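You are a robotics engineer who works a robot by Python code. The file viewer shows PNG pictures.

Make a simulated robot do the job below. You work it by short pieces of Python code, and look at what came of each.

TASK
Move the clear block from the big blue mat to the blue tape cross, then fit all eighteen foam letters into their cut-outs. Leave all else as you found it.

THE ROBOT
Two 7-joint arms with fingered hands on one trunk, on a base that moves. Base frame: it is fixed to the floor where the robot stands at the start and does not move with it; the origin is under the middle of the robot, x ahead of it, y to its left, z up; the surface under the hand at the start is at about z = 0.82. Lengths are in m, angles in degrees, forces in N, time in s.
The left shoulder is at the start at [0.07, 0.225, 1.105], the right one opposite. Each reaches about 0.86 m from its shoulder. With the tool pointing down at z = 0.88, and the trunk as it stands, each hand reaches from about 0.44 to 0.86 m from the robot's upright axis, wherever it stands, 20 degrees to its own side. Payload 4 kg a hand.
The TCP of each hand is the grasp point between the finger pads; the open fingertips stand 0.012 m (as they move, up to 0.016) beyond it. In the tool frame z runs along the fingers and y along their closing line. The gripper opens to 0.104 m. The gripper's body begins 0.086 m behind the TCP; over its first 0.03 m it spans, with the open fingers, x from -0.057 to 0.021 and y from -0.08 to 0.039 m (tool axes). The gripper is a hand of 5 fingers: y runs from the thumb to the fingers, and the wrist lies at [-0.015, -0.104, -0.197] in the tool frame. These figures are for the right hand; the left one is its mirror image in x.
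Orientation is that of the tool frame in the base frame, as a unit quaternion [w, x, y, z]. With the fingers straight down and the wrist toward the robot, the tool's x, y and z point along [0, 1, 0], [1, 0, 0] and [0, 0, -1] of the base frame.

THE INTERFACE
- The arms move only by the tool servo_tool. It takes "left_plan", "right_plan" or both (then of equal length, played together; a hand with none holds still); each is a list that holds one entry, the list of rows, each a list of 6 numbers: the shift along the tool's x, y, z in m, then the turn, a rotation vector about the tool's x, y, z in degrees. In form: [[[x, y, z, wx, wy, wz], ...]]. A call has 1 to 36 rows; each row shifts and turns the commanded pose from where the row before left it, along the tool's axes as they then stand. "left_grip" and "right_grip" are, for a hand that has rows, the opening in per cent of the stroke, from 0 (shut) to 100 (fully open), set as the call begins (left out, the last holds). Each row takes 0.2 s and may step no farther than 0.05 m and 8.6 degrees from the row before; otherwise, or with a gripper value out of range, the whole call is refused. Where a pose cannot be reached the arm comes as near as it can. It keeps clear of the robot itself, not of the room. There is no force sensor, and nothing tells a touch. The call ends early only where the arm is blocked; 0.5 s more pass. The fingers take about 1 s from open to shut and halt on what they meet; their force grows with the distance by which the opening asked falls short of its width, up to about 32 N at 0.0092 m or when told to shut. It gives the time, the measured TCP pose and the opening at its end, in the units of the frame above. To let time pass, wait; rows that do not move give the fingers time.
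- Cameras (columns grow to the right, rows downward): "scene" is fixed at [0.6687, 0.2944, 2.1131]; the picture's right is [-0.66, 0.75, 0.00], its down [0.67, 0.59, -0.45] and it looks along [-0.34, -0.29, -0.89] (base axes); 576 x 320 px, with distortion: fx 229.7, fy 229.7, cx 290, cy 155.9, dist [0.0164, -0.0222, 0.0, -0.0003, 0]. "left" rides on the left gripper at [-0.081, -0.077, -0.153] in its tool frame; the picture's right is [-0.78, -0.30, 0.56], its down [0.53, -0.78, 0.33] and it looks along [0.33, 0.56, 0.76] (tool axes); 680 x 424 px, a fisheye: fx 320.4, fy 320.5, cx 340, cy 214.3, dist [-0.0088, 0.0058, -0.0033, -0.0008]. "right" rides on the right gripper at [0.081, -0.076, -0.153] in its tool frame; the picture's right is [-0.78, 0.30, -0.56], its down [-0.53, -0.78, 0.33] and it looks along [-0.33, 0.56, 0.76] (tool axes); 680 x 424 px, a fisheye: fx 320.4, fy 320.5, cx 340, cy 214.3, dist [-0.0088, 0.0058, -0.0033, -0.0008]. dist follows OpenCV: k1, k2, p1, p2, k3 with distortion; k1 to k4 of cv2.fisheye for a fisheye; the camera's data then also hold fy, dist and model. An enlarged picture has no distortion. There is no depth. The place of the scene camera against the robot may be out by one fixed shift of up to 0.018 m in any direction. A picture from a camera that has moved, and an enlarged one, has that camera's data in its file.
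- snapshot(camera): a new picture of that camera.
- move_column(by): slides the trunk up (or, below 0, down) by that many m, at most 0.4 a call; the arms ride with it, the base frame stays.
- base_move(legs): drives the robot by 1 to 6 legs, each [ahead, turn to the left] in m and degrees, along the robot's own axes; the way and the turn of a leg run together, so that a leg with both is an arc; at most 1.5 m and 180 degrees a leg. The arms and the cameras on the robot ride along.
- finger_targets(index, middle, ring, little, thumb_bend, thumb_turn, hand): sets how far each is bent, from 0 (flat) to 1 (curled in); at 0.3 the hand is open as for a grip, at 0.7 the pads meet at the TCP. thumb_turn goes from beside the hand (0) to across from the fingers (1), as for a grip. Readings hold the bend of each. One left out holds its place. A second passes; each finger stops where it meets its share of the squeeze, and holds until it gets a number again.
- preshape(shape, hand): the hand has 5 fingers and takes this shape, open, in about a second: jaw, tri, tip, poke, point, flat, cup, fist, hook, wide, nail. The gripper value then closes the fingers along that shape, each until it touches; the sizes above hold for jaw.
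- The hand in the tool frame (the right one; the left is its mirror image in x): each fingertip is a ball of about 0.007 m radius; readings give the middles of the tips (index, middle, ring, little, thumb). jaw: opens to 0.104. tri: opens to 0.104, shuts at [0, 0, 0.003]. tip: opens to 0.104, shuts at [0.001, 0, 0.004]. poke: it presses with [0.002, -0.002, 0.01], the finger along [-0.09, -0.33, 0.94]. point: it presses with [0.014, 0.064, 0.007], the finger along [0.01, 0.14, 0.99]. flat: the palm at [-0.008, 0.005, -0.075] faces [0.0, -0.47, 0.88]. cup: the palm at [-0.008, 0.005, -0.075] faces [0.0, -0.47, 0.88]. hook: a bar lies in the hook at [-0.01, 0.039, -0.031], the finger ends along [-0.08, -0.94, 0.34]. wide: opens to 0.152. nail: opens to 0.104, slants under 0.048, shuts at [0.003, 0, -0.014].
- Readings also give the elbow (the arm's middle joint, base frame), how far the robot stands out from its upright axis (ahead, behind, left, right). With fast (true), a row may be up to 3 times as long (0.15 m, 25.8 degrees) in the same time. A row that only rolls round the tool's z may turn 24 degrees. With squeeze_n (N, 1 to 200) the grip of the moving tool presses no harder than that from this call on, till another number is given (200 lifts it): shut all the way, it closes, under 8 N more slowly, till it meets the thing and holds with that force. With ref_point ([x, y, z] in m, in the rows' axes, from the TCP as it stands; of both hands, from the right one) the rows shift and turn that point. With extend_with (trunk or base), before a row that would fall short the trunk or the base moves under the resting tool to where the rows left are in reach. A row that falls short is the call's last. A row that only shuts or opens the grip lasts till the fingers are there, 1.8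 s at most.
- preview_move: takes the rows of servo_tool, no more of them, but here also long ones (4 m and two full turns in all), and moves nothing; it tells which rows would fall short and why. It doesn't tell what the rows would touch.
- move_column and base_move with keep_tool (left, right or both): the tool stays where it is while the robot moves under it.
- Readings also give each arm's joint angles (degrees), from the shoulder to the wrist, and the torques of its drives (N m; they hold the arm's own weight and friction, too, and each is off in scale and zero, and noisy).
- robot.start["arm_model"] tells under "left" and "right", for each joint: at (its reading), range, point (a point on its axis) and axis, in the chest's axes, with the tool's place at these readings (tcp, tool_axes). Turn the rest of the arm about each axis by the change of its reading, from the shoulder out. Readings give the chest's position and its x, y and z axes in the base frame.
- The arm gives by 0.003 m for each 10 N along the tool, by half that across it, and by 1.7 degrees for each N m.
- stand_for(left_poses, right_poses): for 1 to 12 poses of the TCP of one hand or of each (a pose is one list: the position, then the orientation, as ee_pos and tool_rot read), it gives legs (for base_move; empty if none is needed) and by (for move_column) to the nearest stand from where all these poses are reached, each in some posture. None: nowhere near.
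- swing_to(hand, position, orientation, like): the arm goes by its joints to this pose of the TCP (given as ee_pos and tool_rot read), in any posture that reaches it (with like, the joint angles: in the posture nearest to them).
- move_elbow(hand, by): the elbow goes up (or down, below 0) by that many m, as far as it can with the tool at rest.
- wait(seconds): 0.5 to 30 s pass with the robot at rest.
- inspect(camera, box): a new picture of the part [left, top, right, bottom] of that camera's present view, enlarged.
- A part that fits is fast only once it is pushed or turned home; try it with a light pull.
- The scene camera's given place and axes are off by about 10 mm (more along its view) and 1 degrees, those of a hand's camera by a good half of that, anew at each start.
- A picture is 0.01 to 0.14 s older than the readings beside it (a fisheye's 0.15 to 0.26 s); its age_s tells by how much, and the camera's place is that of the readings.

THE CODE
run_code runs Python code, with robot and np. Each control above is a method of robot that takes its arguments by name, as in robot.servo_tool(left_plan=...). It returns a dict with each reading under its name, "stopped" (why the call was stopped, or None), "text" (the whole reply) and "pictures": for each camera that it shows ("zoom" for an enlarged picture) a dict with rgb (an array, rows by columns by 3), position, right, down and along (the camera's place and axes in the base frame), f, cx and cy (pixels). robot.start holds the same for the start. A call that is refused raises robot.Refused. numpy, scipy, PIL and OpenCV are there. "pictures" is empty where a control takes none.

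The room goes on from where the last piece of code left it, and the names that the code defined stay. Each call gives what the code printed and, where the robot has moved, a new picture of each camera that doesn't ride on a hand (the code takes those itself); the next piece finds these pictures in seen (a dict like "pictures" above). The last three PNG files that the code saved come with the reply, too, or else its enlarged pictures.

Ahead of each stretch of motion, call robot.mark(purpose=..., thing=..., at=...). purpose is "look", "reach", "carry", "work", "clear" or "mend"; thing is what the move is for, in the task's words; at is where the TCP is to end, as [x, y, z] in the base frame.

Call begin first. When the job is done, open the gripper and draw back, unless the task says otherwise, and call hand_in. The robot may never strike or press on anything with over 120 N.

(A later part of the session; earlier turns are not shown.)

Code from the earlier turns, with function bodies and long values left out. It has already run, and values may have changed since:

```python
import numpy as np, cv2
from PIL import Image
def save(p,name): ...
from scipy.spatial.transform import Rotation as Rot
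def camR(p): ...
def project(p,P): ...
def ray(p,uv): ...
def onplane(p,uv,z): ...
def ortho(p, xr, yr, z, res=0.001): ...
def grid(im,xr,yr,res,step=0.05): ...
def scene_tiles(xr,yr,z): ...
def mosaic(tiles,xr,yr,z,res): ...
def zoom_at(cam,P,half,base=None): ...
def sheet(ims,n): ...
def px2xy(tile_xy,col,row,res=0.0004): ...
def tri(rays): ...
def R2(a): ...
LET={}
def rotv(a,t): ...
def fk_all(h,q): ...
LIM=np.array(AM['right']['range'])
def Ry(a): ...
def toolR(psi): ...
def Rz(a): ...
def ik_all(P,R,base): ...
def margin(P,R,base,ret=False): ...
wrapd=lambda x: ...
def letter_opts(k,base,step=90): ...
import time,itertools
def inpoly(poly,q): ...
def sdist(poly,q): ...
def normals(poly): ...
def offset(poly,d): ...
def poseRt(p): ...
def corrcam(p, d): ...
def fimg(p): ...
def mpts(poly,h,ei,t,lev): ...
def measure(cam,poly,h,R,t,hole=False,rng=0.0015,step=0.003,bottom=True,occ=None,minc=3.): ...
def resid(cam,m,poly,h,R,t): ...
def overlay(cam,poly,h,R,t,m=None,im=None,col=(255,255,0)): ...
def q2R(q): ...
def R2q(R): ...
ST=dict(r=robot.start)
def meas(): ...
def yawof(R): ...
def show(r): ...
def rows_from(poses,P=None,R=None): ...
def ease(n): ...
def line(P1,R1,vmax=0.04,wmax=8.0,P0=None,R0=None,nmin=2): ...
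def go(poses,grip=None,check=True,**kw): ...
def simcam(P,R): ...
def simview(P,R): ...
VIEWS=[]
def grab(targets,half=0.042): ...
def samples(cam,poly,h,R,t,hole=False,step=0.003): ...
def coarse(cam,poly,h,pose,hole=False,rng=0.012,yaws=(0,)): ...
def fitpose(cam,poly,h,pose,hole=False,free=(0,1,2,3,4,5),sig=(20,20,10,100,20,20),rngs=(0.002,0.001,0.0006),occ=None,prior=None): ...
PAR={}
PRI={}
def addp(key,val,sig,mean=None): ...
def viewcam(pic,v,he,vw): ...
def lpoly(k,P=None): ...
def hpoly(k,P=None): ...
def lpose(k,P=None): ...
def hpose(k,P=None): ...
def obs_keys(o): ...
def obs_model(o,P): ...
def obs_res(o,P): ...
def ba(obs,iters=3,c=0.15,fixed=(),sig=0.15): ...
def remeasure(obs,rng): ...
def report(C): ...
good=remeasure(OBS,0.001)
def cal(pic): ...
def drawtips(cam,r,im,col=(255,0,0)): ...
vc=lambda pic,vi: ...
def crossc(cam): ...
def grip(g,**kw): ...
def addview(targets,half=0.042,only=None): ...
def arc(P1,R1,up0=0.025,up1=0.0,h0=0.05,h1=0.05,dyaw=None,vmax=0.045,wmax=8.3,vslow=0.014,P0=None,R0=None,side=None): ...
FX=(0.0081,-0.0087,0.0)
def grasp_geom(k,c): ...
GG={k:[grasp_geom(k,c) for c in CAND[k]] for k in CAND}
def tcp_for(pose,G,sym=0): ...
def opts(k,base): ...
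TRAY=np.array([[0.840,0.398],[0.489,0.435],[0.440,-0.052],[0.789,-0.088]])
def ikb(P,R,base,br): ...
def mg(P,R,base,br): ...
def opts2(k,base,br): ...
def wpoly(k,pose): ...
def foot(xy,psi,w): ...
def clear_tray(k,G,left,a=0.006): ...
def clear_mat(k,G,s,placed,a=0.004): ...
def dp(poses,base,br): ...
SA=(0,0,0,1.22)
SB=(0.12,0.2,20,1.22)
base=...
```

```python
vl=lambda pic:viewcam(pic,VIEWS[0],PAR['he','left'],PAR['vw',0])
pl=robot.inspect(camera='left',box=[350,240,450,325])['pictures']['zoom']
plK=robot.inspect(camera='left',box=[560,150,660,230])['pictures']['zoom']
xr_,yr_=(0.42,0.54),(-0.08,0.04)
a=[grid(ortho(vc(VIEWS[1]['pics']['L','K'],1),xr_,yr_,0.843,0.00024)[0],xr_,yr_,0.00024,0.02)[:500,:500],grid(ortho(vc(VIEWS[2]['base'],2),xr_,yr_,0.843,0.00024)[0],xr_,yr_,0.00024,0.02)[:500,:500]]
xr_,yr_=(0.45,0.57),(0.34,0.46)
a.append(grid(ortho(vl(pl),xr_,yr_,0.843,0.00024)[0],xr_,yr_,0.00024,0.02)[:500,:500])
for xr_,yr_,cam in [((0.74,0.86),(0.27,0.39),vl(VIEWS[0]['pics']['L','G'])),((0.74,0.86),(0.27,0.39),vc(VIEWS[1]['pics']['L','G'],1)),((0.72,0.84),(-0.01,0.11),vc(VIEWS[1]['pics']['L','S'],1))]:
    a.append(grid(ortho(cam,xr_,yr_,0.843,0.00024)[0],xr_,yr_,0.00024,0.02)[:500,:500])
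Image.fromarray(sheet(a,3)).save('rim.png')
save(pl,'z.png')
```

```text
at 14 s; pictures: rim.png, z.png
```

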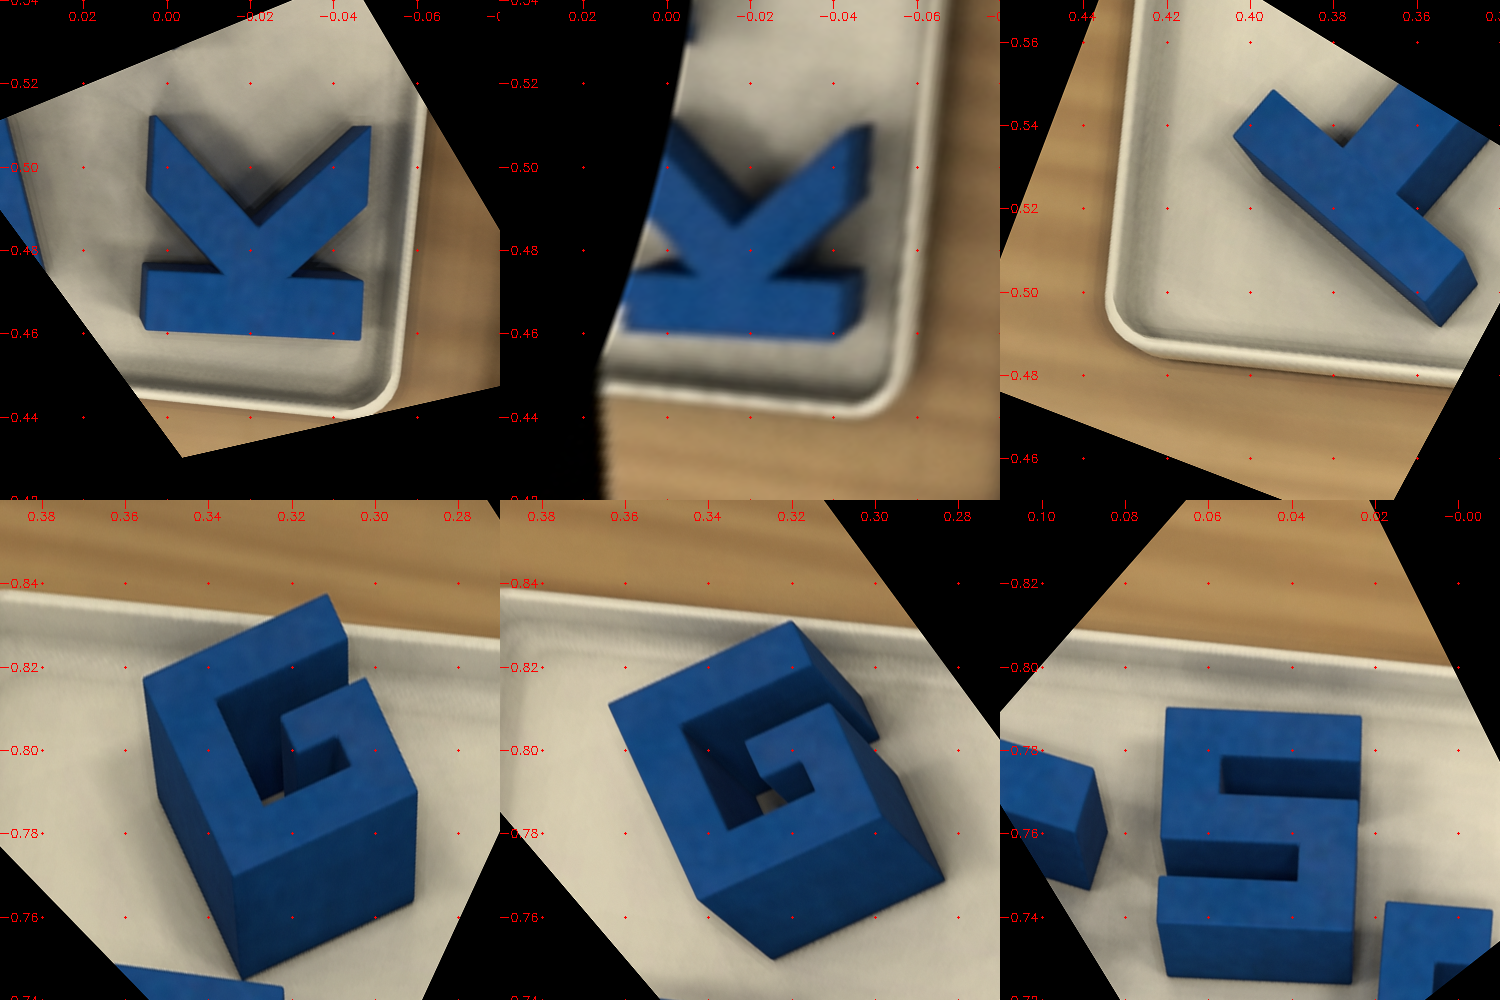

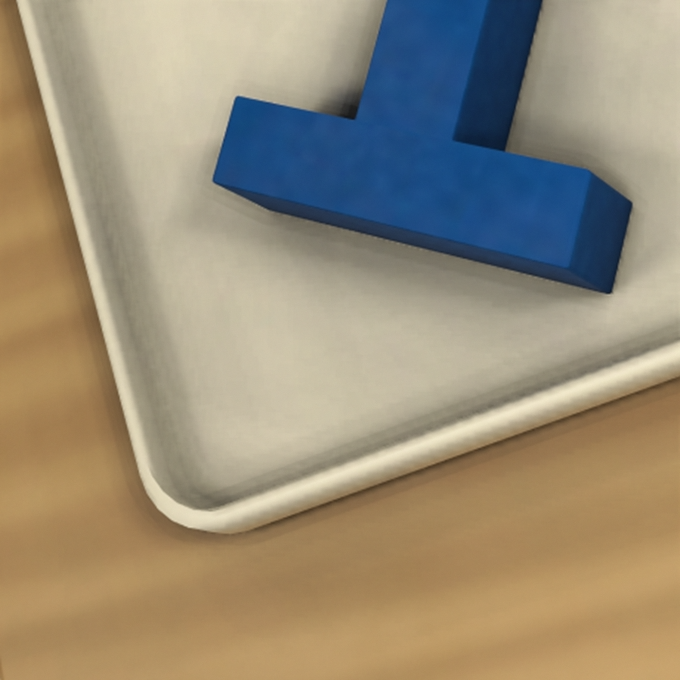

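```python
def letter_paths(k,base,thr=5):
    out=[]
    for gi,G in enumerate(GG[k]):
        xy,ps=tcp_for(lpose(k),G)
        m1={br:mg([*xy,0.853],toolR(ps),base,br) for br in (1,-1)}
        if max(m1.values())<thr: continue
        for s in ([0,180] if k in 'SZNHX' else [0]):
            xy2,ps2=tcp_for(hpose(k),G,s); d=wrapd(np.degrees(ps2-ps))
            for br in (1,-1):
                me=min(m1[br],mg([*xy2,0.845],toolR(ps2),base,br))
                if me<thr: continue
                for dd in [d]+([d-360*np.sign(d)] if abs(d)>140 else []):
                    for bul in (0,0.06,0.12):
                        pa=arc(np.r_[xy2,0.845],toolR(ps2),up1=0.02,dyaw=np.radians(dd),P0=np.r_[xy,0.853],R0=toolR(ps),side=[bul,-0.2*bul,0])
                        m=dp(pa,base,br); out.append((round(m),br,gi,s,round(wrapd(np.degrees(ps))),round(dd),bul))
                        if m>min(me-4,18): break
    return sorted(out,reverse=True)
t=time.time(); TAB={}
print('base                     ',' '.join('%7s'%k for k in LET))
for base in [(0,0,0,1.22),(0,0,30,1.22),(0.04,0.01,30,1.22),(0.08,0.14,30,1.22),(0.04,0.08,50,1.22),(0.06,0.11,40,1.2),(0.06,0.11,40,1.28),(0.12,0.2,20,1.22),(0.08,0.2,30,1.22),(0.04,0.14,40,1.22),(0.04,0.2,45,1.22),(0.1,0.2,20,1.28),(0.12,0.25,15,1.22)]:
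    TAB[base]={k:letter_paths(k,base) for k in LET}
    f=lambda o,br:max([x[0] for x in o if x[1]==br]+[-9])
    print('%-25s'%str(base),' '.join('%3d/%-3d'%(f(o,1),f(o,-1)) for o in TAB[base].values()))
    if time.time()-t>100: break
print(time.time()-t)
```

```text
base                            G       Z       U       S       J       E       C       Y       V       X       H       L       W       T       N       M       F       K
(0, 0, 0, 1.22)            -9/-9   -9/-9   -9/-9   -9/-9   -9/24   -9/-9   -9/-9   -9/-9   19/25   -9/-9   -9/-9   -9/-9   16/24   -9/-9   -9/-9   19/-9   10/29   26/26 
(0, 0, 30, 1.22)           -9/-9   -9/-9   -9/20   15/24    4/10   -9/-9    3/27   -9/-9    0/5     5/19   14/14   18/39   18/16    8/8    17/25   17/7     4/16   34/34 
(0.04, 0.01, 30, 1.22)     -9/-9   10/24   -9/16   15/21    1/4    -9/-9    1/29   10/-6   -1/2     5/13   11/11   28/30   16/10    9/13   19/20   11/4     1/9    34/34 
(0.08, 0.14, 30, 1.22)      3/18   21/23   -9/-9   11/19    9/13   -9/6     4/6    11/-9    9/9    14/16    5/7    17/22   16/13   25/25   20/20   13/-9   -9/-6   21/21 
(0.04, 0.08, 50, 1.22)     15/19   21/23   12/-9   23/20   13/13   -9/6    10/6     6/-9   16/17   16/16    6/7    11/21   15/12   23/23   19/17    6/-9   -9/-5   23/11 
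(0.06, 0.11, 40, 1.2)       7/19   17/20   11/-9   15/20   11/11   -9/3     3/2    17/-9   14/15   11/14    5/5     8/19   18/10   20/20   18/17    7/-9   -9/-8   16/14 
(0.06, 0.11, 40, 1.28)      8/24   23/27   -9/-9   16/24   11/19   -9/11    7/9    15/-9    8/17   18/20    9/13   22/26   18/20   22/22   22/22   15/4    -9/3    21/21 
(0.12, 0.2, 20, 1.22)       6/20   23/24   14/-9   14/20    6/16   -9/8     2/8     5/-9    6/6    16/19    7/9    21/21   13/18   18/18   20/20   12/4    -9/-4   18/18 
(0.08, 0.2, 30, 1.22)       5/24   21/27   13/-9   14/25   15/14   -9/13    2/3    15/-7   16/16   12/23    5/12   14/22   21/19   22/22   18/18    6/2    -9/-9   16/16 
(0.04, 0.14, 40, 1.22)     10/23   20/25   -9/-9   19/23   15/16   -9/12    6/6    12/-9   20/20   13/22    4/13   13/25   19/15   23/23   19/19    6/0    -9/-5   20/13 
(0.04, 0.2, 45, 1.22)      15/19   -9/-9   12/-9   26/29   22/13    1/18   15/14   -9/-9   23/18   16/22   11/18   19/19   15/22   22/22   14/13   10/7    -9/-9   29/4  
(0.1, 0.2, 20, 1.28)        2/19   26/33   -9/-9   19/29    8/20   -9/17   10/18   12/-9    7/17   21/21   14/17   28/29   17/25   27/27   27/27   18/8    -9/4    28/28 
(0.12, 0.25, 15, 1.22)      9/27   18/27   12/-9   14/27    7/17   -9/15    2/10    6/-7    9/9    17/26    9/15   19/23   14/24   24/24   24/24   12/4    -9/-9   23/23 
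103.09258675575256
at 14 s; pictures: none, as the robot has not moved
```

```python
for cz in (1.104,1.14,1.18,1.22):
    print(cz,{k:[x for x in letter_paths(k,(0,0,0,cz)) if x[1]==1][:1] for k in 'FVKWMJ'})
def longrows(wps):
    # wps: (xyz, unwrapped yaw deg); split so that no row turns over 90 deg
    out=[]; P,a=ST['P'],wps[0][1]
    for Pn,an in wps[1:]:
        n=max(1,int(np.ceil(abs(an-a)/90)))
        for i in range(1,n+1): out.append((P+(np.array(Pn)-P)*i/n,toolR(np.radians(a+(an-a)*i/n))))
        P,a=np.array(Pn),an
    return rows_from(out)
seq=[('F',0,-76,-7),('V',0,19,-187),('K',0,-183,-278),('W',0,-276,-97),('M',0,-246,-98)]
for dz in (0,0.06,0.116):
  for sub in (seq[:2],seq[2:3],seq[3:4],seq[4:]):
    w=[(None,-10)]
    for k,gi,a,b_ in sub:
        xy,_=tcp_for(lpose(k),GG[k][gi]); xy2,_=tcp_for(hpose(k),GG[k][gi])
        w+=[([*xy,0.92-dz],a),([*xy,0.853-dz],a),([*xy,0.91-dz],a),([*xy2,0.91-dz],b_),([*xy2,0.845-dz],b_),([*xy2,0.91-dz],b_)]
    try: print(dz,[s[0] for s in sub],robot.preview_move(right_plan=[longrows(w)])['text'].split('\n')[0][:330])
    except Exception as e: print(e)
```

```text
1.104 {'F': [(11, 1, 0, 0, -76, 69, 0)], 'V': [(13, 1, 0, 0, 19, -206, 0)], 'K': [(24, 1, 0, 0, 177, -95, 0)], 'W': [(9, 1, 0, 0, 84, 179, 0)], 'M': [(18, 1, 0, 0, 114, 148, 0)], 'J': [(-24, 1, 0, 0, -4, 86, 0.12)]}
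1.14 {'F': [(11, 1, 0, 0, -76, 69, 0)], 'V': [(15, 1, 0, 0, 19, -206, 0)], 'K': [(25, 1, 0, 0, 177, -95, 0)], 'W': [(11, 1, 0, 0, 84, 179, 0)], 'M': [(19, 1, 0, 0, 114, 148, 0)], 'J': [(-23, 1, 0, 0, -4, 86, 0.12)]}
1.18 {'F': [(10, 1, 0, 0, -76, 69, 0)], 'V': [(17, 1, 0, 0, 19, -206, 0)], 'K': [(26, 1, 0, 0, 177, -95, 0)], 'W': [(14, 1, 0, 0, 84, 179, 0)], 'M': [(19, 1, 0, 0, 114, 148, 0)], 'J': [(-23, 1, 0, 0, -4, 86, 0.12)]}
1.22 {'F': [(10, 1, 0, 0, -76, 69, 0)], 'V': [(19, 1, 0, 0, 19, -206, 0)], 'K': [(26, 1, 0, 0, 177, -95, 0)], 'W': [(16, 1, 0, 0, 84, 179, 0)], 'M': [(19, 1, 0, 0, 114, 148, 0)], 'J': [(-99, 1, 0, 0, -4, 86, 0.12)]}
0 ['F', 'V'] every row is in reach
0 ['K'] every row is in reach
0 ['W'] right hand would fall short: row 2, 3 (row 2: joint 3, 6 at its end (1 is at the shoulder); short by 0.071 m and 45.0 degrees; another posture of the arm reaches the last pose; with extend_with the robot looks for a place from which the rows are in reach)
0 ['M'] right hand would fall short: row 2, 3 (row 2: joint 3, 6 at its end (1 is at the shoulder); short by 0.045 m and 20.0 degrees; another posture of the arm reaches the last pose; with extend_with the robot looks for a place from which the rows are in reach)
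0.06 ['F', 'V'] every row is in reach
0.06 ['K'] every row is in reach
0.06 ['W'] right hand would fall short: row 2, 3 (row 2: joint 3, 6 at its end (1 is at the shoulder); short by 0.07 m and 45.0 degrees; another posture of the arm reaches the last pose; with extend_with the robot looks for a place from which the rows are in reach)
0.06 ['M'] right hand would fall short: row 2, 3 (row 2: joint 3, 6 at its end (1 is at the shoulder); short by 0.035 m and 16.0 degrees; another posture of the arm reaches the last pose; with extend_with the robot looks for a place from which the rows are in reach)
0.116 ['F', 'V'] every row is in reach
0.116 ['K'] every row is in reach
0.116 ['W'] right hand would fall short: row 2, 3 (row 2: joint 4, 6 at its end (1 is at the shoulder); short by 0.074 m and 48.0 degrees; another posture of the arm reaches the last pose; with extend_with the robot looks for a place from which the rows are in reach)
0.116 ['M'] right hand would fall short: row 2, 3 (row 2: joint 3, 6 at its end (1 is at the shoulder); short by 0.048 m and 22.0 degrees; another posture of the arm reaches the last pose; with extend_with the robot looks for a place from which the rows are in reach)
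at 14 s; pictures: scene
```

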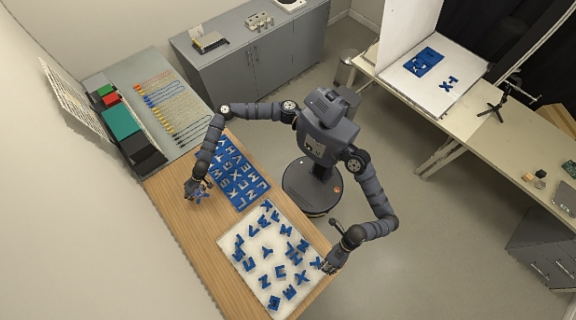

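```python
robot.mark(purpose='clear',thing='clear block',at=list(ST['P']+[0,0,0.1]))
r=robot.move_column(by=0.10); ST['r']=r; ST['P']=ST['P']+[0,0,0.10]; show(r); print(r['chest position'])
pblk=zoom_at('right',[0.687,-0.355,0.84],0.07); save(pblk,'z.png')
v=addview({('H',k):hpose(k)[:3] for k in LET}); print(list(v['pics']))
LEFT=set(LET); PLACED={}
def openfor(G,a): return (G['wmax']+2*a)/0.104*100-0.6
k='F'; G=GG[k][0]; xy,ps=tcp_for(lpose(k),G)
robot.mark(purpose='reach',thing='foam letter F',at=[*xy,0.853])
r=go(arc(np.r_[xy,0.885],toolR(ps),up0=0,h0=0.0,h1=0.07),grip=openfor(G,0.007))
v=addview({**{('L',j):lpose(j)[:3] for j in LEFT},**{('H',j):hpose(j)[:3] for j in LET}}); print(list(v['pics'])); save(v['base'],'r.png'); save(v['pics']['L',k],'l.png')
```

```text
t 16.1 P [ 0.692  -0.3578  0.9521] yaw -9.82 z [-0.006  0.    -1.   ] w 0.0638 q [101.4, 46.8, -119.4, 74.2, -104.5, 43.8, -131.1] el [0.3078, -0.4553, 1.2403] stop None | err mm [ 1.3 -1.  -0.4] [0.03 0.32 0.18]
[0.0003, 0.0008, 1.2023]
[]
t 19.2 P [0.487  0.0499 0.8872] yaw -75.75 z [ 0.    -0.004 -1.   ] w 0.0455 q [81.7, -9.8, -102.6, 71.4, -108.2, 111.6, -22.7] el [0.3861, -0.1495, 1.1543] stop None | err mm [0.3 1.2 2.2] [-0.23 -0.03  0.31]
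[('L', 'V'), ('L', 'W'), ('L', 'F'), ('L', 'M'), ('L', 'K'), ('L', 'J'), ('H', 'G'), ('H', 'Z'), ('H', 'U'), ('H', 'S'), ('H', 'J'), ('H', 'E'), ('H', 'C'), ('H', 'Y'), ('H', 'V'), ('H', 'X'), ('H', 'H'), ('H', 'L'), ('H', 'W'), ('H', 'T'), ('H', 'N'), ('H', 'M'), ('H', 'F'), ('H', 'K')]
at 19 s; pictures: scene, z.png, r.png, l.png
```

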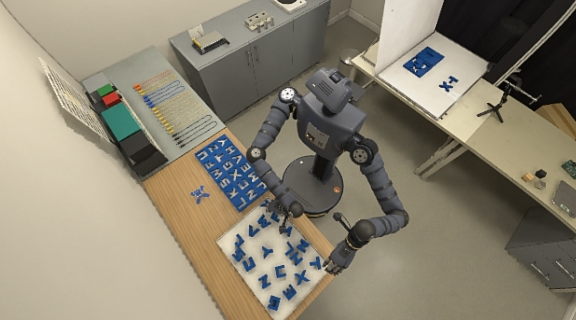

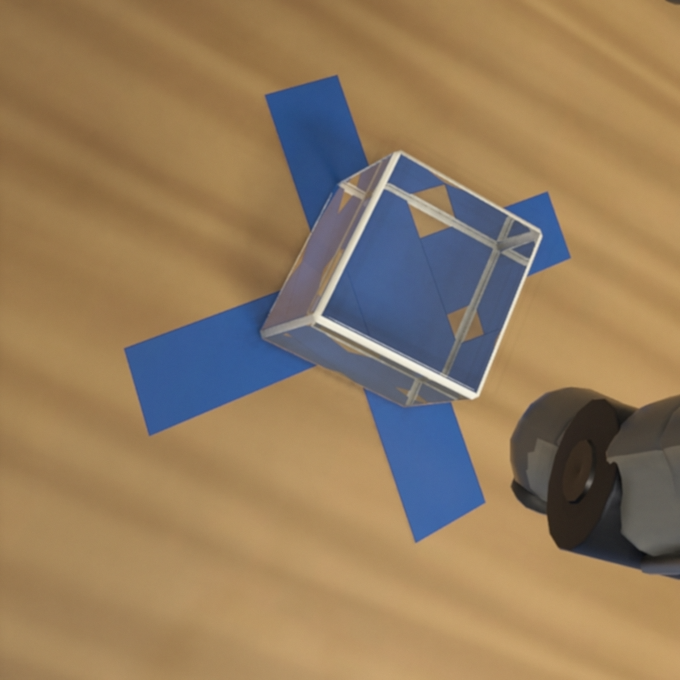

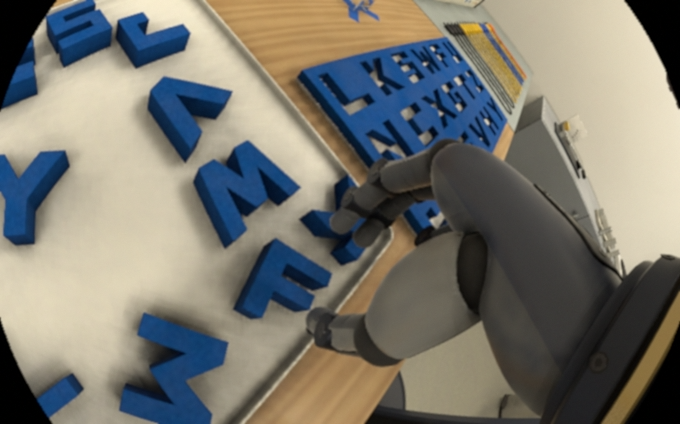

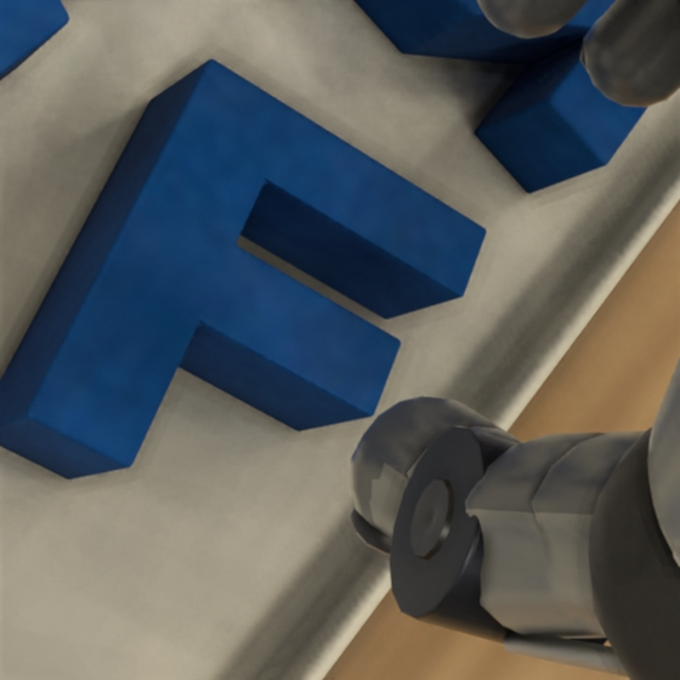

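```python
def add_obs(vi,maxd=0.5,verbose=True):
    v=VIEWS[vi]; new=[]
    for (kind,k),p in v['pics'].items():
        o=dict(vi=vi,kind=kind,k=k,pic=p); fimg(p); cam,poly,h,pose=obs_model(o,PAR)
        if np.linalg.norm(pose[:3]-cam['position'])>maxd: continue
        p1,s=coarse(cam,poly,h,pose,kind=='H',rng=0.005)
        p2,m,r=fitpose(cam,poly,h,p1,kind=='H',sig=(5,5,3,20,10,10))
        if m is None or len(r)<25 or s<0.2: continue
        o.update(m=m,s=s,inl=(np.abs(r)<0.3).mean()); new.append(o)
        if verbose: print(vi,kind,k,round(s,2),len(r),round(o['inl'],2),np.round((p2-pose)*1000,1))
    return new
for vi in range(4): PRI['vw',vi]=(np.zeros(6),np.array([.8,.8,.8,2,2,2]))
OBS=good+add_obs(4)+add_obs(7)
ba(OBS,3,c=0.5); OBS=remeasure(OBS,0.001); C=ba(OBS,3,c=0.15); report(C)
```

```text
4 H S 0.3 134 1.0 [ 0.7 -0.3 -1.2  2.6 -1.5  0.1]
4 H W 0.3 126 1.0 [ 0.8 -0.1 -0.7  2.2  1.1  1.4]
4 H F 0.3 100 1.0 [ 1.1 -0.6 -1.3  2.8 -0.6 -0.2]
4 H U 0.3 89 1.0 [ 1.2 -0.8 -1.3  0.6  1.3  0.7]
4 H X 0.28 99 0.99 [ 0.7 -0.4 -0.8  1.4  1.8  5.6]
4 H C 0.3 109 0.97 [ 0.4 -0.3 -1.   1.1  2.6 -2.8]
4 H G 0.26 63 1.0 [ 0.9  0.1 -0.2  1.1  1.5  0. ]
4 H T 0.28 57 0.98 [ 1.  -0.4 -0.9  3.1  0.3  0.7]
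7 L M 0.28 97 1.0 [ 4.5  5.7 -2.5  6.2 -0.8  0.9]
n 6715 med 0.039 inl 0.98 step 0.18
n 6726 med 0.035 inl 0.979 step 0.38
('he', 'right') [ 3.07  1.69  7.61 -1.   -4.13 -2.47] +- [1.26 0.89 1.86 1.57 1.12 1.95]
('he', 'left') [-1.84 -4.66 -1.11 -3.8   3.25 -8.52] +- [1.68 1.39 1.92 2.26 2.07 2.5 ]
zL [851.65] +- [2.23]
zH [842.31] +- [2.23]
th [21.2] +- [0.03]
dep [11.35] +- [0.02]
cl [0.83] +- [0.01]
my [-1708.16] +- [2.95]
('vw', 0) [ 0.09 -0.04  0.09 -0.39  0.24  0.53]
('vw', 1) [ 0.51 -0.88 -0.84  0.35  1.79 -0.88]
('vw', 2) [-0.08  2.54 -0.13  3.11  0.67  4.78]
('vw', 3) [ 0.4   0.14 -0.08 -1.88  0.77 -0.22]
('vw', 4) [ 0.03  1.28 -0.31 -1.06 -0.47 -1.01]
('vw', 7) [-0.98 -3.    1.28 -0.04  0.19 -3.25]
at 19 s; pictures: none, as the robot has not moved
```

```python
v=VIEWS[7]; p_old=v['pics']['L','F']; p_new=zoom_at('right',lpose('F')[:3],0.042,v['base'])
print({k:p_old[k] for k in ('position','along','f','cx','cy','age_s')}); print({k:p_new[k] for k in ('position','along','f','cx','cy','age_s')})
g=lambda p:cv2.cvtColor(p['rgb'],cv2.COLOR_RGB2GRAY).astype(np.float32)
print(cv2.phaseCorrelate(g(p_old)[:400,:450],g(p_new)[:400,:450]))
def add_obs(vi,maxd=0.5,verbose=True,rng=0.010):
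    v=VIEWS[vi]; new=[]
    for (kind,k),p in v['pics'].items():
        o=dict(vi=vi,kind=kind,k=k,pic=p); fimg(p); cam,poly,h,pose=obs_model(o,PAR)
        if np.linalg.norm(pose[:3]-cam['position'])>maxd: continue
        p1,s=coarse(cam,poly,h,pose,kind=='H',rng=rng)
        p2,m,r=fitpose(cam,poly,h,p1,kind=='H',sig=(5,5,3,20,10,10))
        if m is None or len(r)<25 or s<0.2:
            if verbose: print('  skip',kind,k,round(s,2))
            continue
        o.update(m=m,s=s,inl=(np.abs(r)<0.3).mean()); new.append(o)
        if verbose: print(vi,kind,k,round(s,2),len(r),round(o['inl'],2),np.round((p2-pose)*1000,1))
    return new
OBS=[o for o in OBS if o['vi']!=7]+add_obs(7)
ba(OBS,3,c=0.5); OBS=remeasure(OBS,0.001); C=ba(OBS,3,c=0.15); report(C)
for vi in (1,2,3,4,7):
    r=VIEWS[vi]['r']; P,Rm_,_,_=fk_all('right',r['right_joint angles']); Rc_=np.array(r['chest axes']).T
    print(vi,'fk-reading',np.round((np.array(r['chest position'])+Rc_@P-r['right_ee_pos'])*1000,1),r['chest position'],r['robot x, y, heading'], 'cam in tool',np.round(q2R(r['right_tool_rot']).T@(list(VIEWS[vi]['pics'].values())[0]['position']-r['right_ee_pos']),4))
```

```text
{'position': array([0.5471, 0.1452, 1.0372]), 'along': array([-0.1866, -0.6252, -0.7578]), 'f': 1522.0, 'cx': 521.4, 'cy': -55.9, 'age_s': 0.222}
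{'position': array([0.5471, 0.1452, 1.0372]), 'along': array([-0.1866, -0.6252, -0.7578]), 'f': 1534.3, 'cx': 552.4, 'cy': -46.8, 'age_s': 0.222}
((34.755176959223604, 0.4696601077306468), 0.18323320888943143)
7 L V 0.3 98 0.99 [-0.2  0.1 -0.1 -0.1  3.2 -1.7]
7 L W 0.3 103 1.0 [-0.1 -0.1 -0.4  0.   4.2 -2.7]
7 L F 0.29 96 1.0 [-0.1  0.  -0.3 -0.4  7.5 -0.8]
7 L M 0.3 97 1.0 [ 0.   0.  -0.   1.  -0.7  0.3]
7 L K 0.23 51 0.98 [-0.   0.4 -0.4  1.7  1.5 -7.7]
7 L J 0.3 87 0.99 [-0.5  0.2  0.3 -1.3  3.2 -1.9]
7 H S 0.3 111 0.99 [-0.3 -0.3 -1.4 -1.2  3.6 -2.7]
  skip H J 0.19
  skip H E 0.11
7 H C 0.3 74 1.0 [-0.1  0.4 -1.   0.5  4.1 -3.8]
7 H X 0.3 92 0.95 [-0.4 -0.7 -1.7 -0.5  1.6  0.3]
7 H L 0.3 78 1.0 [-0.2 -0.7 -1.1 -2.4 -0.9 -2.3]
7 H N 0.26 69 1.0 [-0.4  0.  -0.7  1.8  7.8 -3.3]
  skip H M 0.05
7 H K 0.3 93 1.0 [-0.3  0.7 -0.6 -1.9  4.9 -2.1]
n 7678 med 0.039 inl 0.982 step 0.1
n 7683 med 0.036 inl 0.979 step 0.69
('he', 'right') [ 2.89  1.78  7.39 -0.33 -3.43 -3.26] +- [1.26 0.89 1.85 1.51 1.07 1.86]
('he', 'left') [-1.69 -4.37 -1.26 -4.21  2.98 -9.02] +- [1.68 1.38 1.91 2.25 2.06 2.49]
zL [851.48] +- [2.22]
zH [842.53] +- [2.23]
th [21.22] +- [0.03]
dep [11.37] +- [0.02]
cl [0.82] +- [0.01]
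my [-1707.41] +- [2.93]
('vw', 0) [ 0.08 -0.04  0.09 -0.39  0.23  0.57]
('vw', 1) [ 0.5  -0.91 -1.    1.    2.31 -0.94]
('vw', 2) [-0.06  2.53 -0.22  3.6   0.76  4.42]
('vw', 3) [ 0.42  0.16 -0.09 -1.34  0.16 -0.29]
('vw', 4) [ 0.05  1.29 -0.3  -0.49 -1.02 -1.11]
('vw', 7) [-1.01 -3.    1.53 -2.61  1.94 -2.81]
1 fk-reading [ 0.4 -1.9 -0.2] [0.0003, -0.0013, 1.1042] [0.0002, -0.0003, 0.1] cam in tool [ 0.0815 -0.0755 -0.1525]
2 fk-reading [ 0.2 -0.3 -0.5] [0.0002, -0.0001, 1.1043] [0.0002, -0.0003, 0.1] cam in tool [ 0.0816 -0.0762 -0.1527]
3 fk-reading [-0.1  0.4  0.1] [0.0001, 0.0001, 1.1047] [0.0002, -0.0003, 0.1] cam in tool [ 0.0815 -0.0788 -0.1513]
4 fk-reading [ 0.3 -0.6  0.2] [0.0002, 0.0001, 1.1039] [0.0002, -0.0003, 0.1] cam in tool [ 0.0816 -0.076  -0.1525]
7 fk-reading [-0.5 -1.8 -1. ] [-0.0002, 0.0001, 1.2055] [0.0002, -0.0003, 0.1] cam in tool [ 0.0816 -0.077  -0.1503]
at 19 s; pictures: 234_zoom.png
```

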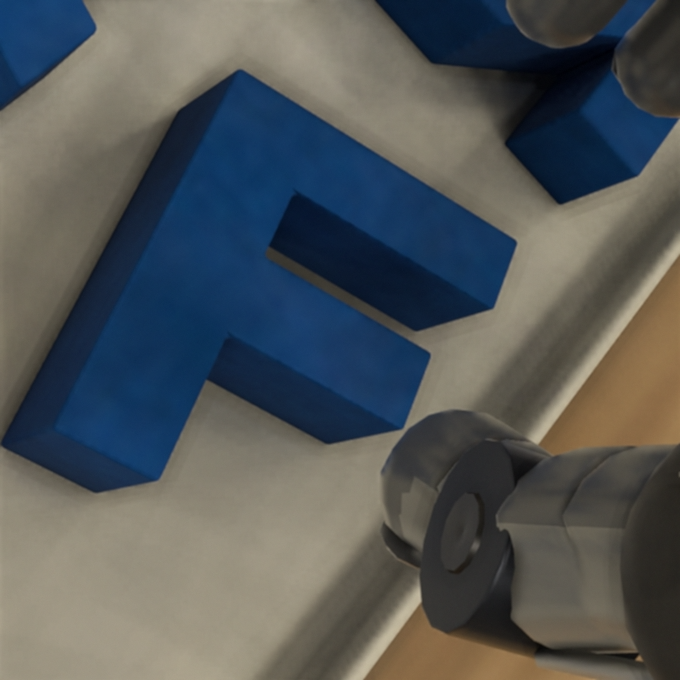

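```python
s=robot.snapshot(camera='right'); print(s.keys(), s['text'][:300])
r=robot.wait(seconds=0.5); show(r); print(r['chest position'])
p2=zoom_at('right',lpose('F')[:3],0.042,v['base'])
print({k:p2[k] for k in ('position','along','f','cx','cy','age_s')})
print(cv2.phaseCorrelate(g(p_new)[:400,:450],g(p2)[:400,:450]))
for p in (p_new,p2):
    ps_,m,rr=fitpose(cal(p),lpoly('F'),0.0212,lpose('F')+[0.001,0.003,-0.0015,0,0,0],rngs=(0.003,0.001,0.0006)); print(np.round(ps_*1000,2))
```

```text
dict_keys(['stopped', 'text', 'taken', 'pictures']) taken
t 19.7 P [0.4871 0.0499 0.887 ] yaw -76.22 z [ 0.    -0.004 -1.   ] w 0.0455 q [81.6, -9.9, -102.6, 71.1, -108.0, 111.7, -22.4] el [0.3861, -0.1495, 1.1543] stop None | err mm [0.4 1.2 2. ] [-0.23 -0.03 -0.16]
[-0.0002, 0.0002, 1.2055]
{'position': array([0.5469, 0.1439, 1.0369]), 'along': array([-0.1916, -0.624 , -0.7575]), 'f': 1534.3, 'cx': 552.4, 'cy': -46.8, 'age_s': 0.202}
((11.637659576892759, -3.2819379847689163), 0.6009552337646484)
[ 4.93350e+02  6.19300e+01  8.50190e+02 -2.90349e+03  7.05000e+00
 -5.90000e-01]
[ 4.9182e+02  6.0110e+01  8.5122e+02 -2.9095e+03  3.4500e+00  1.1000e+00]
at 20 s; pictures: scene, 237_zoom.png
```

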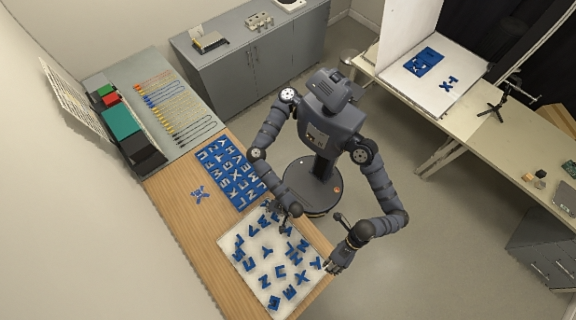

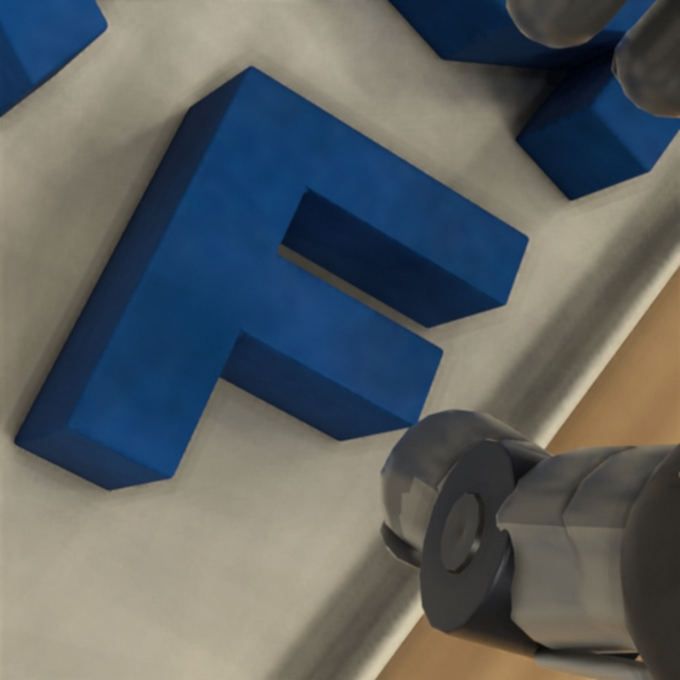

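```python
ST['r']=r
for vi in (2,3,7): PRI['vw',vi]=(np.zeros(6),np.array([2.5,2.5,2.5,7,7,7]))
for vi in (0,1,4): PRI['vw',vi]=(np.zeros(6),np.array([.6,.6,.6,1.5,1.5,1.5]))
def addview(targets,half=0.042):
    v=grab(targets,half); vi=len(VIEWS)-1; addp(('vw',vi),np.zeros(6),[.6,.6,.6,1.5,1.5,1.5]); v['vi']=vi; return v
v=addview({**{('L',j):lpose(j)[:3] for j in 'VWFMKJ'},**{('H',j):hpose(j)[:3] for j in 'LKSNCX'}})
OBS=OBS+add_obs(v['vi'],verbose=False)
ba(OBS,3,c=0.5); OBS=remeasure(OBS,0.001); C=ba(OBS,3,c=0.15); report(C)
P,R=meas(); pt=zoom_at('right',P+R@[0,0.03,0.004],0.022,v['base']); pt2=zoom_at('right',P+R@[0,-0.03,0.0],0.025,v['base'])
Image.fromarray(np.hstack([drawtips(cal(p),ST['r'],np.clip(p['rgb']*1.7,0,255).astype(np.uint8)) for p in (pt,pt2)])).save('tips.png')
print(ST['r']['right_fingertips'])
```

```text
n 8736 med 0.039 inl 0.984 step 0.06
n 8731 med 0.035 inl 0.98 step 0.56
('he', 'right') [ 3.38  2.48  7.26 -0.04 -4.66 -4.29] +- [1.8  1.17 2.42 1.4  1.08 1.73]
('he', 'left') [ -1.56  -3.51  -2.14  -4.96   2.69 -10.02] +- [1.94 1.41 2.49 1.83 1.62 2.09]
zL [851.91] +- [3.14]
zH [842.99] +- [3.14]
th [21.22] +- [0.03]
dep [11.37] +- [0.02]
cl [0.83] +- [0.01]
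my [-1706.28] +- [2.82]
('vw', 0) [ 0.03 -0.02  0.05 -0.22  0.12  0.36]
('vw', 1) [-0.01  0.07 -0.85  0.53  1.4  -1.28]
('vw', 2) [-0.13  3.09 -0.26  2.38  0.73  4.48]
('vw', 3) [ 0.36  0.21  0.18 -2.07  0.86 -0.61]
('vw', 4) [-0.04  1.35  0.   -1.26 -0.42 -1.42]
('vw', 7) [-1.45 -3.05  1.79 -3.54  2.14 -3.16]
('vw', 8) [ 0.09 -1.4   0.7   0.06  0.63  2.84]
[[0.0092, 0.0281, 0.004], [-0.009, 0.0309, 0.0035], [-0.0249, -0.0069, -0.0554], [-0.0362, -0.0077, -0.0613], [0.0006, -0.0306, 0.0031]]
at 20 s; pictures: tips.png
```

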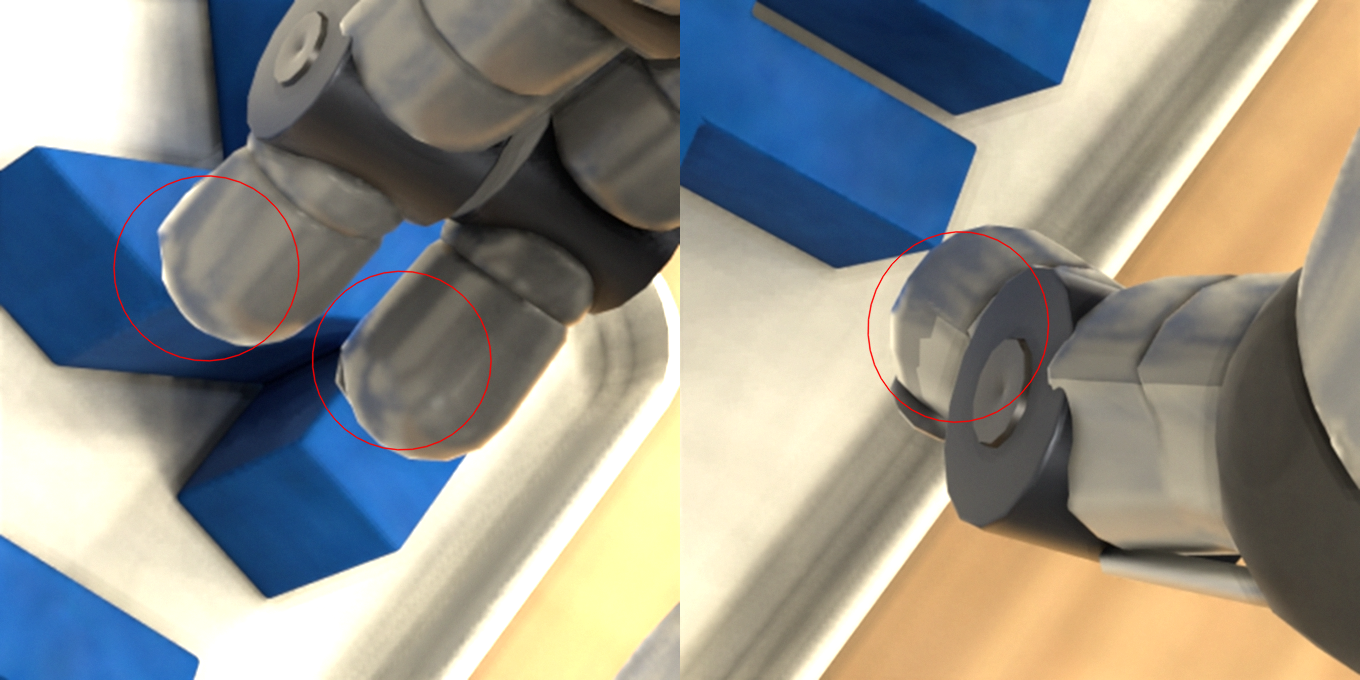

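```python
Ms=[];ps_=[]
for vi,v_ in enumerate(VIEWS):
    if v_['cam']=='right':
        p=v_.get('base') or list(v_['pics'].values())[0]; Rt=q2R(v_['r']['right_tool_rot']); Ms.append(Rt.T@camR(p).T); ps_.append(Rt.T@(p['position']-v_['r']['right_ee_pos']))
MR=Rot.from_matrix(np.array(Ms)).mean().as_matrix(); print(MR.T.round(4)); print(np.round(ps_,4)); print([np.degrees(Rot.from_matrix(MR.T@m).as_rotvec()).round(2) for m in Ms])
MP=np.array([0.0814,-0.076,-0.1526])
def toolcam(pic,he=None):
    q=dict(pic); q['position']=MP.copy(); q['right'],q['down'],q['along']=MR.T
    return corrcam(q,(PAR['he','right'] if he is None else he)/1000)
def campose(pic):
    R=camR(pic).T@MR.T; u,_,vt=np.linalg.svd(R); R=u@vt; return pic['position']-R@MP,R
TIPS=[(pt,(249,256),(0.0085,0.0299,0.0038)),(pt,(428,372),(-0.0087,0.0299,0.004)),(pt2,(308,320),(0,-0.0303,0.0033))]
_ok,_or=obs_keys,obs_res
def obs_keys(o): return [('he','right')] if o['kind']=='T' else _ok(o)
def obs_res(o,P):
    if o['kind']!='T': return _or(o,P)
    out=[]
    for p,uv,X in TIPS:
        c=toolcam(p,P['he','right']); X=np.array(X); out+=list((project(c,X)-uv)/c['f']*((X-c['position'])@c['along'])*1000*0.15/0.8*0.5)
    return np.array(out)
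TO=[dict(kind='T')]*4
for vi in (0,1,4,8): PRI['vw',vi]=(np.zeros(6),np.array([1,1,1,2,2,2]))
C=ba(OBS+TO,5,c=0.15); report(C); print(obs_res(TO[0],PAR)/0.15*0.8*2)
print('cam-implied tcp',campose(v['base'])[0],'cmd',ST['P'],'read',meas()[0])
```

```text
[[-0.7757  0.2959 -0.5575]
 [-0.5351 -0.7766  0.3324]
 [-0.3346  0.5562  0.7607]]
[[ 0.0815 -0.0755 -0.1525]
 [ 0.0816 -0.0762 -0.1527]
 [ 0.0815 -0.0788 -0.1513]
 [ 0.0816 -0.076  -0.1525]
 [ 0.0816 -0.0772 -0.1527]
 [ 0.0808 -0.0778 -0.1529]
 [ 0.0816 -0.077  -0.1503]
 [ 0.0804 -0.0765 -0.1502]]
[array([-0.05, -0.01, -0.05]), array([-0.06, -0.09,  0.01]), array([ 0.02, -0.08, -0.05]), array([-0.02, -0.08,  0.12]), array([ 0.01,  0.15, -0.12]), array([-0.04,  0.05,  0.03]), array([ 0.06,  0.02, -0.01]), array([0.08, 0.04, 0.07])]
n 8755 med 0.035 inl 0.979 step 0.06
('he', 'right') [ 0.75  3.89  9.7  -0.12 -4.56 -4.14] +- [0.51 0.55 1.37 1.83 1.39 2.28]
('he', 'left') [ 0.78 -2.68  0.9  -4.69  2.72 -9.62] +- [1.64 1.43 1.52 2.4  2.11 2.74]
zL [848.78] +- [1.37]
zH [839.9] +- [1.37]
th [21.16] +- [0.04]
dep [11.34] +- [0.02]
cl [0.82] +- [0.01]
my [-1706.45] +- [3.33]
('vw', 0) [ 0.09 -0.07 -0.01 -0.33  0.17  0.62]
('vw', 1) [ 0.6  -0.03 -1.21  0.57  1.44 -1.3 ]
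('vw', 2) [ 1.2   3.28 -0.76  2.46  0.73  4.43]
('vw', 3) [-0.01  0.88  0.17 -2.06  0.81 -0.64]
('vw', 4) [-0.4   1.98  0.18 -1.25 -0.46 -1.46]
('vw', 7) [-1.75 -3.58  1.93 -3.48  2.13 -3.18]
('vw', 8) [-0.22 -1.94  0.84  0.12  0.63  2.83]
[-0.00208897 -0.23583134 -0.80929315 -0.13898716  0.1113792   0.55034786]
cam-implied tcp [0.48614507 0.04986032 0.8847353 ] cmd [0.48672459 0.04867118 0.885     ] read [0.4871 0.0499 0.887 ]
at 20 s; pictures: none, as the robot has not moved
```

```python
def hold(n=2): return [(ST['P'].copy(),ST['R'].copy())]*n
def settle(ps,n=2): return ps+[ps[-1]]*n
BALLZ=0.0037
def see_letter(k,rng=0.008,pose=None,name='l.png'):
    b=robot.snapshot(camera='right')['pictures']['right']; pose=lpose(k) if pose is None else pose
    p=zoom_at('right',pose[:3]-[0,0,0.008],0.046,b); fimg(p); cam=cal(p); h=PAR['th'][0]/1000
    p1,s=coarse(cam,lpoly(k),h,pose,rng=rng,yaws=(-3,0,3))
    p2,m,rr=fitpose(cam,lpoly(k),h,p1,sig=(20,20,5,100,4,4))
    Image.fromarray(drawtips(cam,dict(ST['r'],right_ee_pos=campose(p)[0]),overlay(cam,lpoly(k),h,*poseRt(p2),m))).save(name)
    print('letter',k,'score %.2f'%s,len(rr),'inl %.2f'%(np.abs(rr)<0.25).mean(),'vs model',np.round((p2-pose)*1000,1))
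    return p2,p,s,(np.abs(rr)<0.25).mean()
def pick_target(k,G,pose,pic,depth=0.006,shift=0):
    Pc,Rc=campose(pic); xy,ps=tcp_for(pose,G); xy=xy+shift*np.array([np.cos(ps),np.sin(ps)])
    d=np.r_[xy,pose[2]-depth+BALLZ]-Pc; dy=np.radians(wrapd(np.degrees(ps-yawof(Rc))))
    print('move',np.round(d*1000,1),'dyaw %.2f'%np.degrees(dy)); return ST['P']+d,Rz(dy)@ST['R']
def descend(P1,R1,vmax=0.012,frac=0.55):
    P0,R0=ST['P'],ST['R']; n=max(3,int(np.ceil(abs(P1[2]-P0[2])/vmax))+1); s=ease(n); rv=Rot.from_matrix(R1@R0.T).as_rotvec(); out=[]
    for a in s:
        l=min(1,a/frac); out.append((np.r_[P0[:2]+(P1[:2]-P0[:2])*l,P0[2]+(P1[2]-P0[2])*a],Rot.from_rotvec(rv*l).as_matrix()@R0))
    return out
pose,pic,s,inl=see_letter('F')
Pt,Rt=pick_target('F',G,pose,pic)
robot.mark(purpose='reach',thing='foam letter F',at=list(Pt))
r=go(settle(descend(Pt,Rt)))
pose,pic,s,inl=see_letter('F',pose=pose,name='l2.png'); _=pick_target('F',G,pose,pic)
```

```text
letter F score 0.30 100 inl 1.00 vs model [ 0.3  1.9 -0.8 -2.9  3.   0.1]
move [  2.9   1.1 -39. ] dyaw -0.37
t 21.2 P [0.4885 0.0482 0.8461] yaw -76.22 z [ 0.    -0.004 -1.   ] w 0.0455 q [76.2, -10.7, -102.7, 67.1, -113.6, 110.0, -24.2] el [0.3817, -0.1462, 1.1222] stop None | err mm [-1.1 -1.5  0.1] [-0.23 -0.03  0.22]
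letter F score 0.28 91 inl 0.98 vs model [ 0.2 -0.9  0.3  3.4 -0.1  2. ]
move [0.3 0.7 0.3] dyaw -0.15
at 21 s; pictures: scene, l.png, l2.png
```

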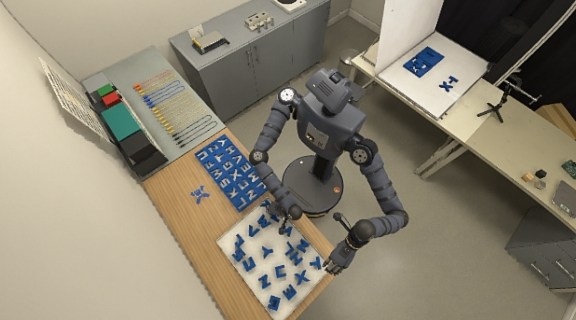

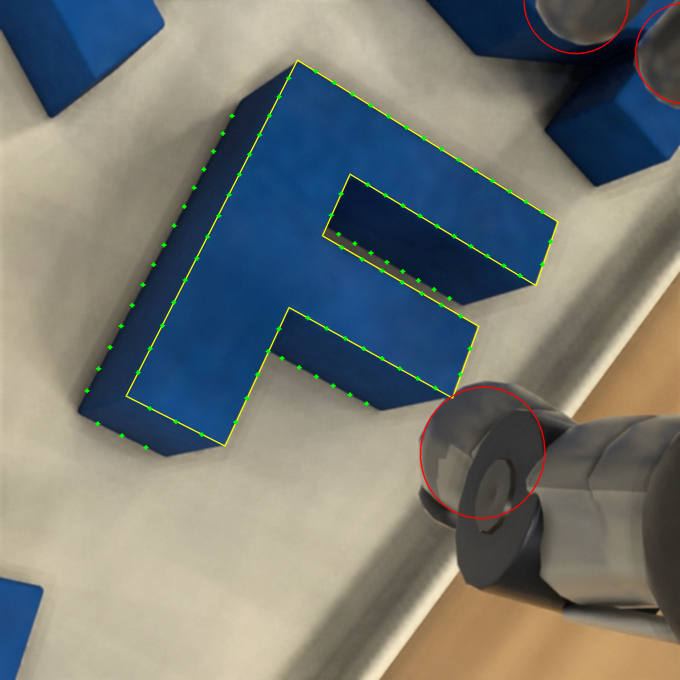

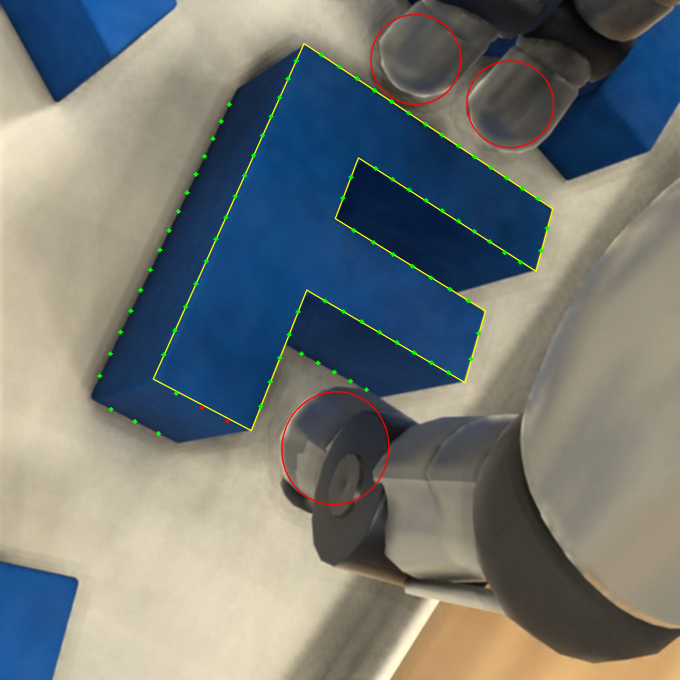

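```python
def Rt2pose(R,t):
    z=R[:,2]; ax=np.cross([0,0,1.],z); s=np.linalg.norm(ax); rv=ax/max(s,1e-12)*np.arctan2(s,z[2]); Ry_=Rot.from_rotvec(rv).as_matrix().T@R
    return np.r_[t,np.arctan2(Ry_[1,0],Ry_[0,0]),rv[:2]]
HELD={}
def see_held(k,rng=0.004,name='h.png',b=None):
    b=robot.snapshot(camera='right')['pictures']['right'] if b is None else b
    Pc,Rc=campose(b); pose=Rt2pose(Rc@HELD['R'],Pc+Rc@HELD['t']); h=PAR['th'][0]/1000
    p=zoom_at('right',pose[:3]-[0,0,0.012],0.047,b); fimg(p); cam=cal(p)
    p1,s=coarse(cam,lpoly(k),h,pose,rng=rng,yaws=(-4,-2,0,2,4))
    p2,m,rr=fitpose(cam,lpoly(k),h,p1,sig=(20,20,5,100,60,60),rngs=(0.002,0.001,0.0006,0.0005))
    R,t=poseRt(p2); HELD['R']=Rc.T@R; HELD['t']=Rc.T@(t-Pc)
    im=overlay(cam,lpoly(k),h,R,t,m)
    if name: Image.fromarray(drawtips(cam,dict(ST['r'],right_ee_pos=Pc),im.copy())).save(name)
    print('held',k,'score %.2f'%s,len(rr),'inl %.2f'%(np.abs(rr)<0.25).mean(),'shift mm',np.round((p2-pose)[:3]*1000,2),'deg',np.round(np.degrees([wrapd(np.degrees(p2[3]-pose[3]))*np.pi/180,*p2[4:]]),2),'t',np.round(HELD['t']*1000,1))
    return dict(pose=p2,pic=p,cam=cam,base=b,im=im,s=s,inl=(np.abs(rr)<0.25).mean(),n=len(rr))
def set_held(pose,pic):
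    Pc,Rc=campose(pic); R,t=poseRt(pose); HELD['R']=Rc.T@R; HELD['t']=Rc.T@(t-Pc)
set_held(pose,pic); print(HELD['t'])
def grip(g,n=2,**kw):
    r=robot.servo_tool(right_plan=[[[0,0,0,0,0,0]]*n],right_grip=float(g),**kw); ST['r']=r; show(r); print('tips',[r['right_fingertips'][i] for i in (0,1,4)]); return r
r=grip(0,n=1,squeeze_n=8)
H=see_held('F')
```

```text
[ 0.00544449 -0.01010021 -0.00263208]
t 22.5 P [0.4886 0.0482 0.8464] yaw -76.22 z [ 0.    -0.004 -1.   ] w 0.0289 q [76.3, -10.6, -102.7, 67.2, -113.6, 110.0, -24.2] el [0.3817, -0.1462, 1.1222] stop None | err mm [-1.  -1.5  0.4] [-0.23 -0.03  0.22]
tips [[0.0088, 0.0198, 0.0044], [-0.0084, 0.022, 0.0042], [-0.0007, -0.0219, 0.0033]]
held F score 0.28 86 inl 0.98 shift mm [-0.54  2.61 -0.42] deg [0.38 0.05 0.21] t [  5.5 -12.8  -2.2]
at 23 s; pictures: scene, h.png
```

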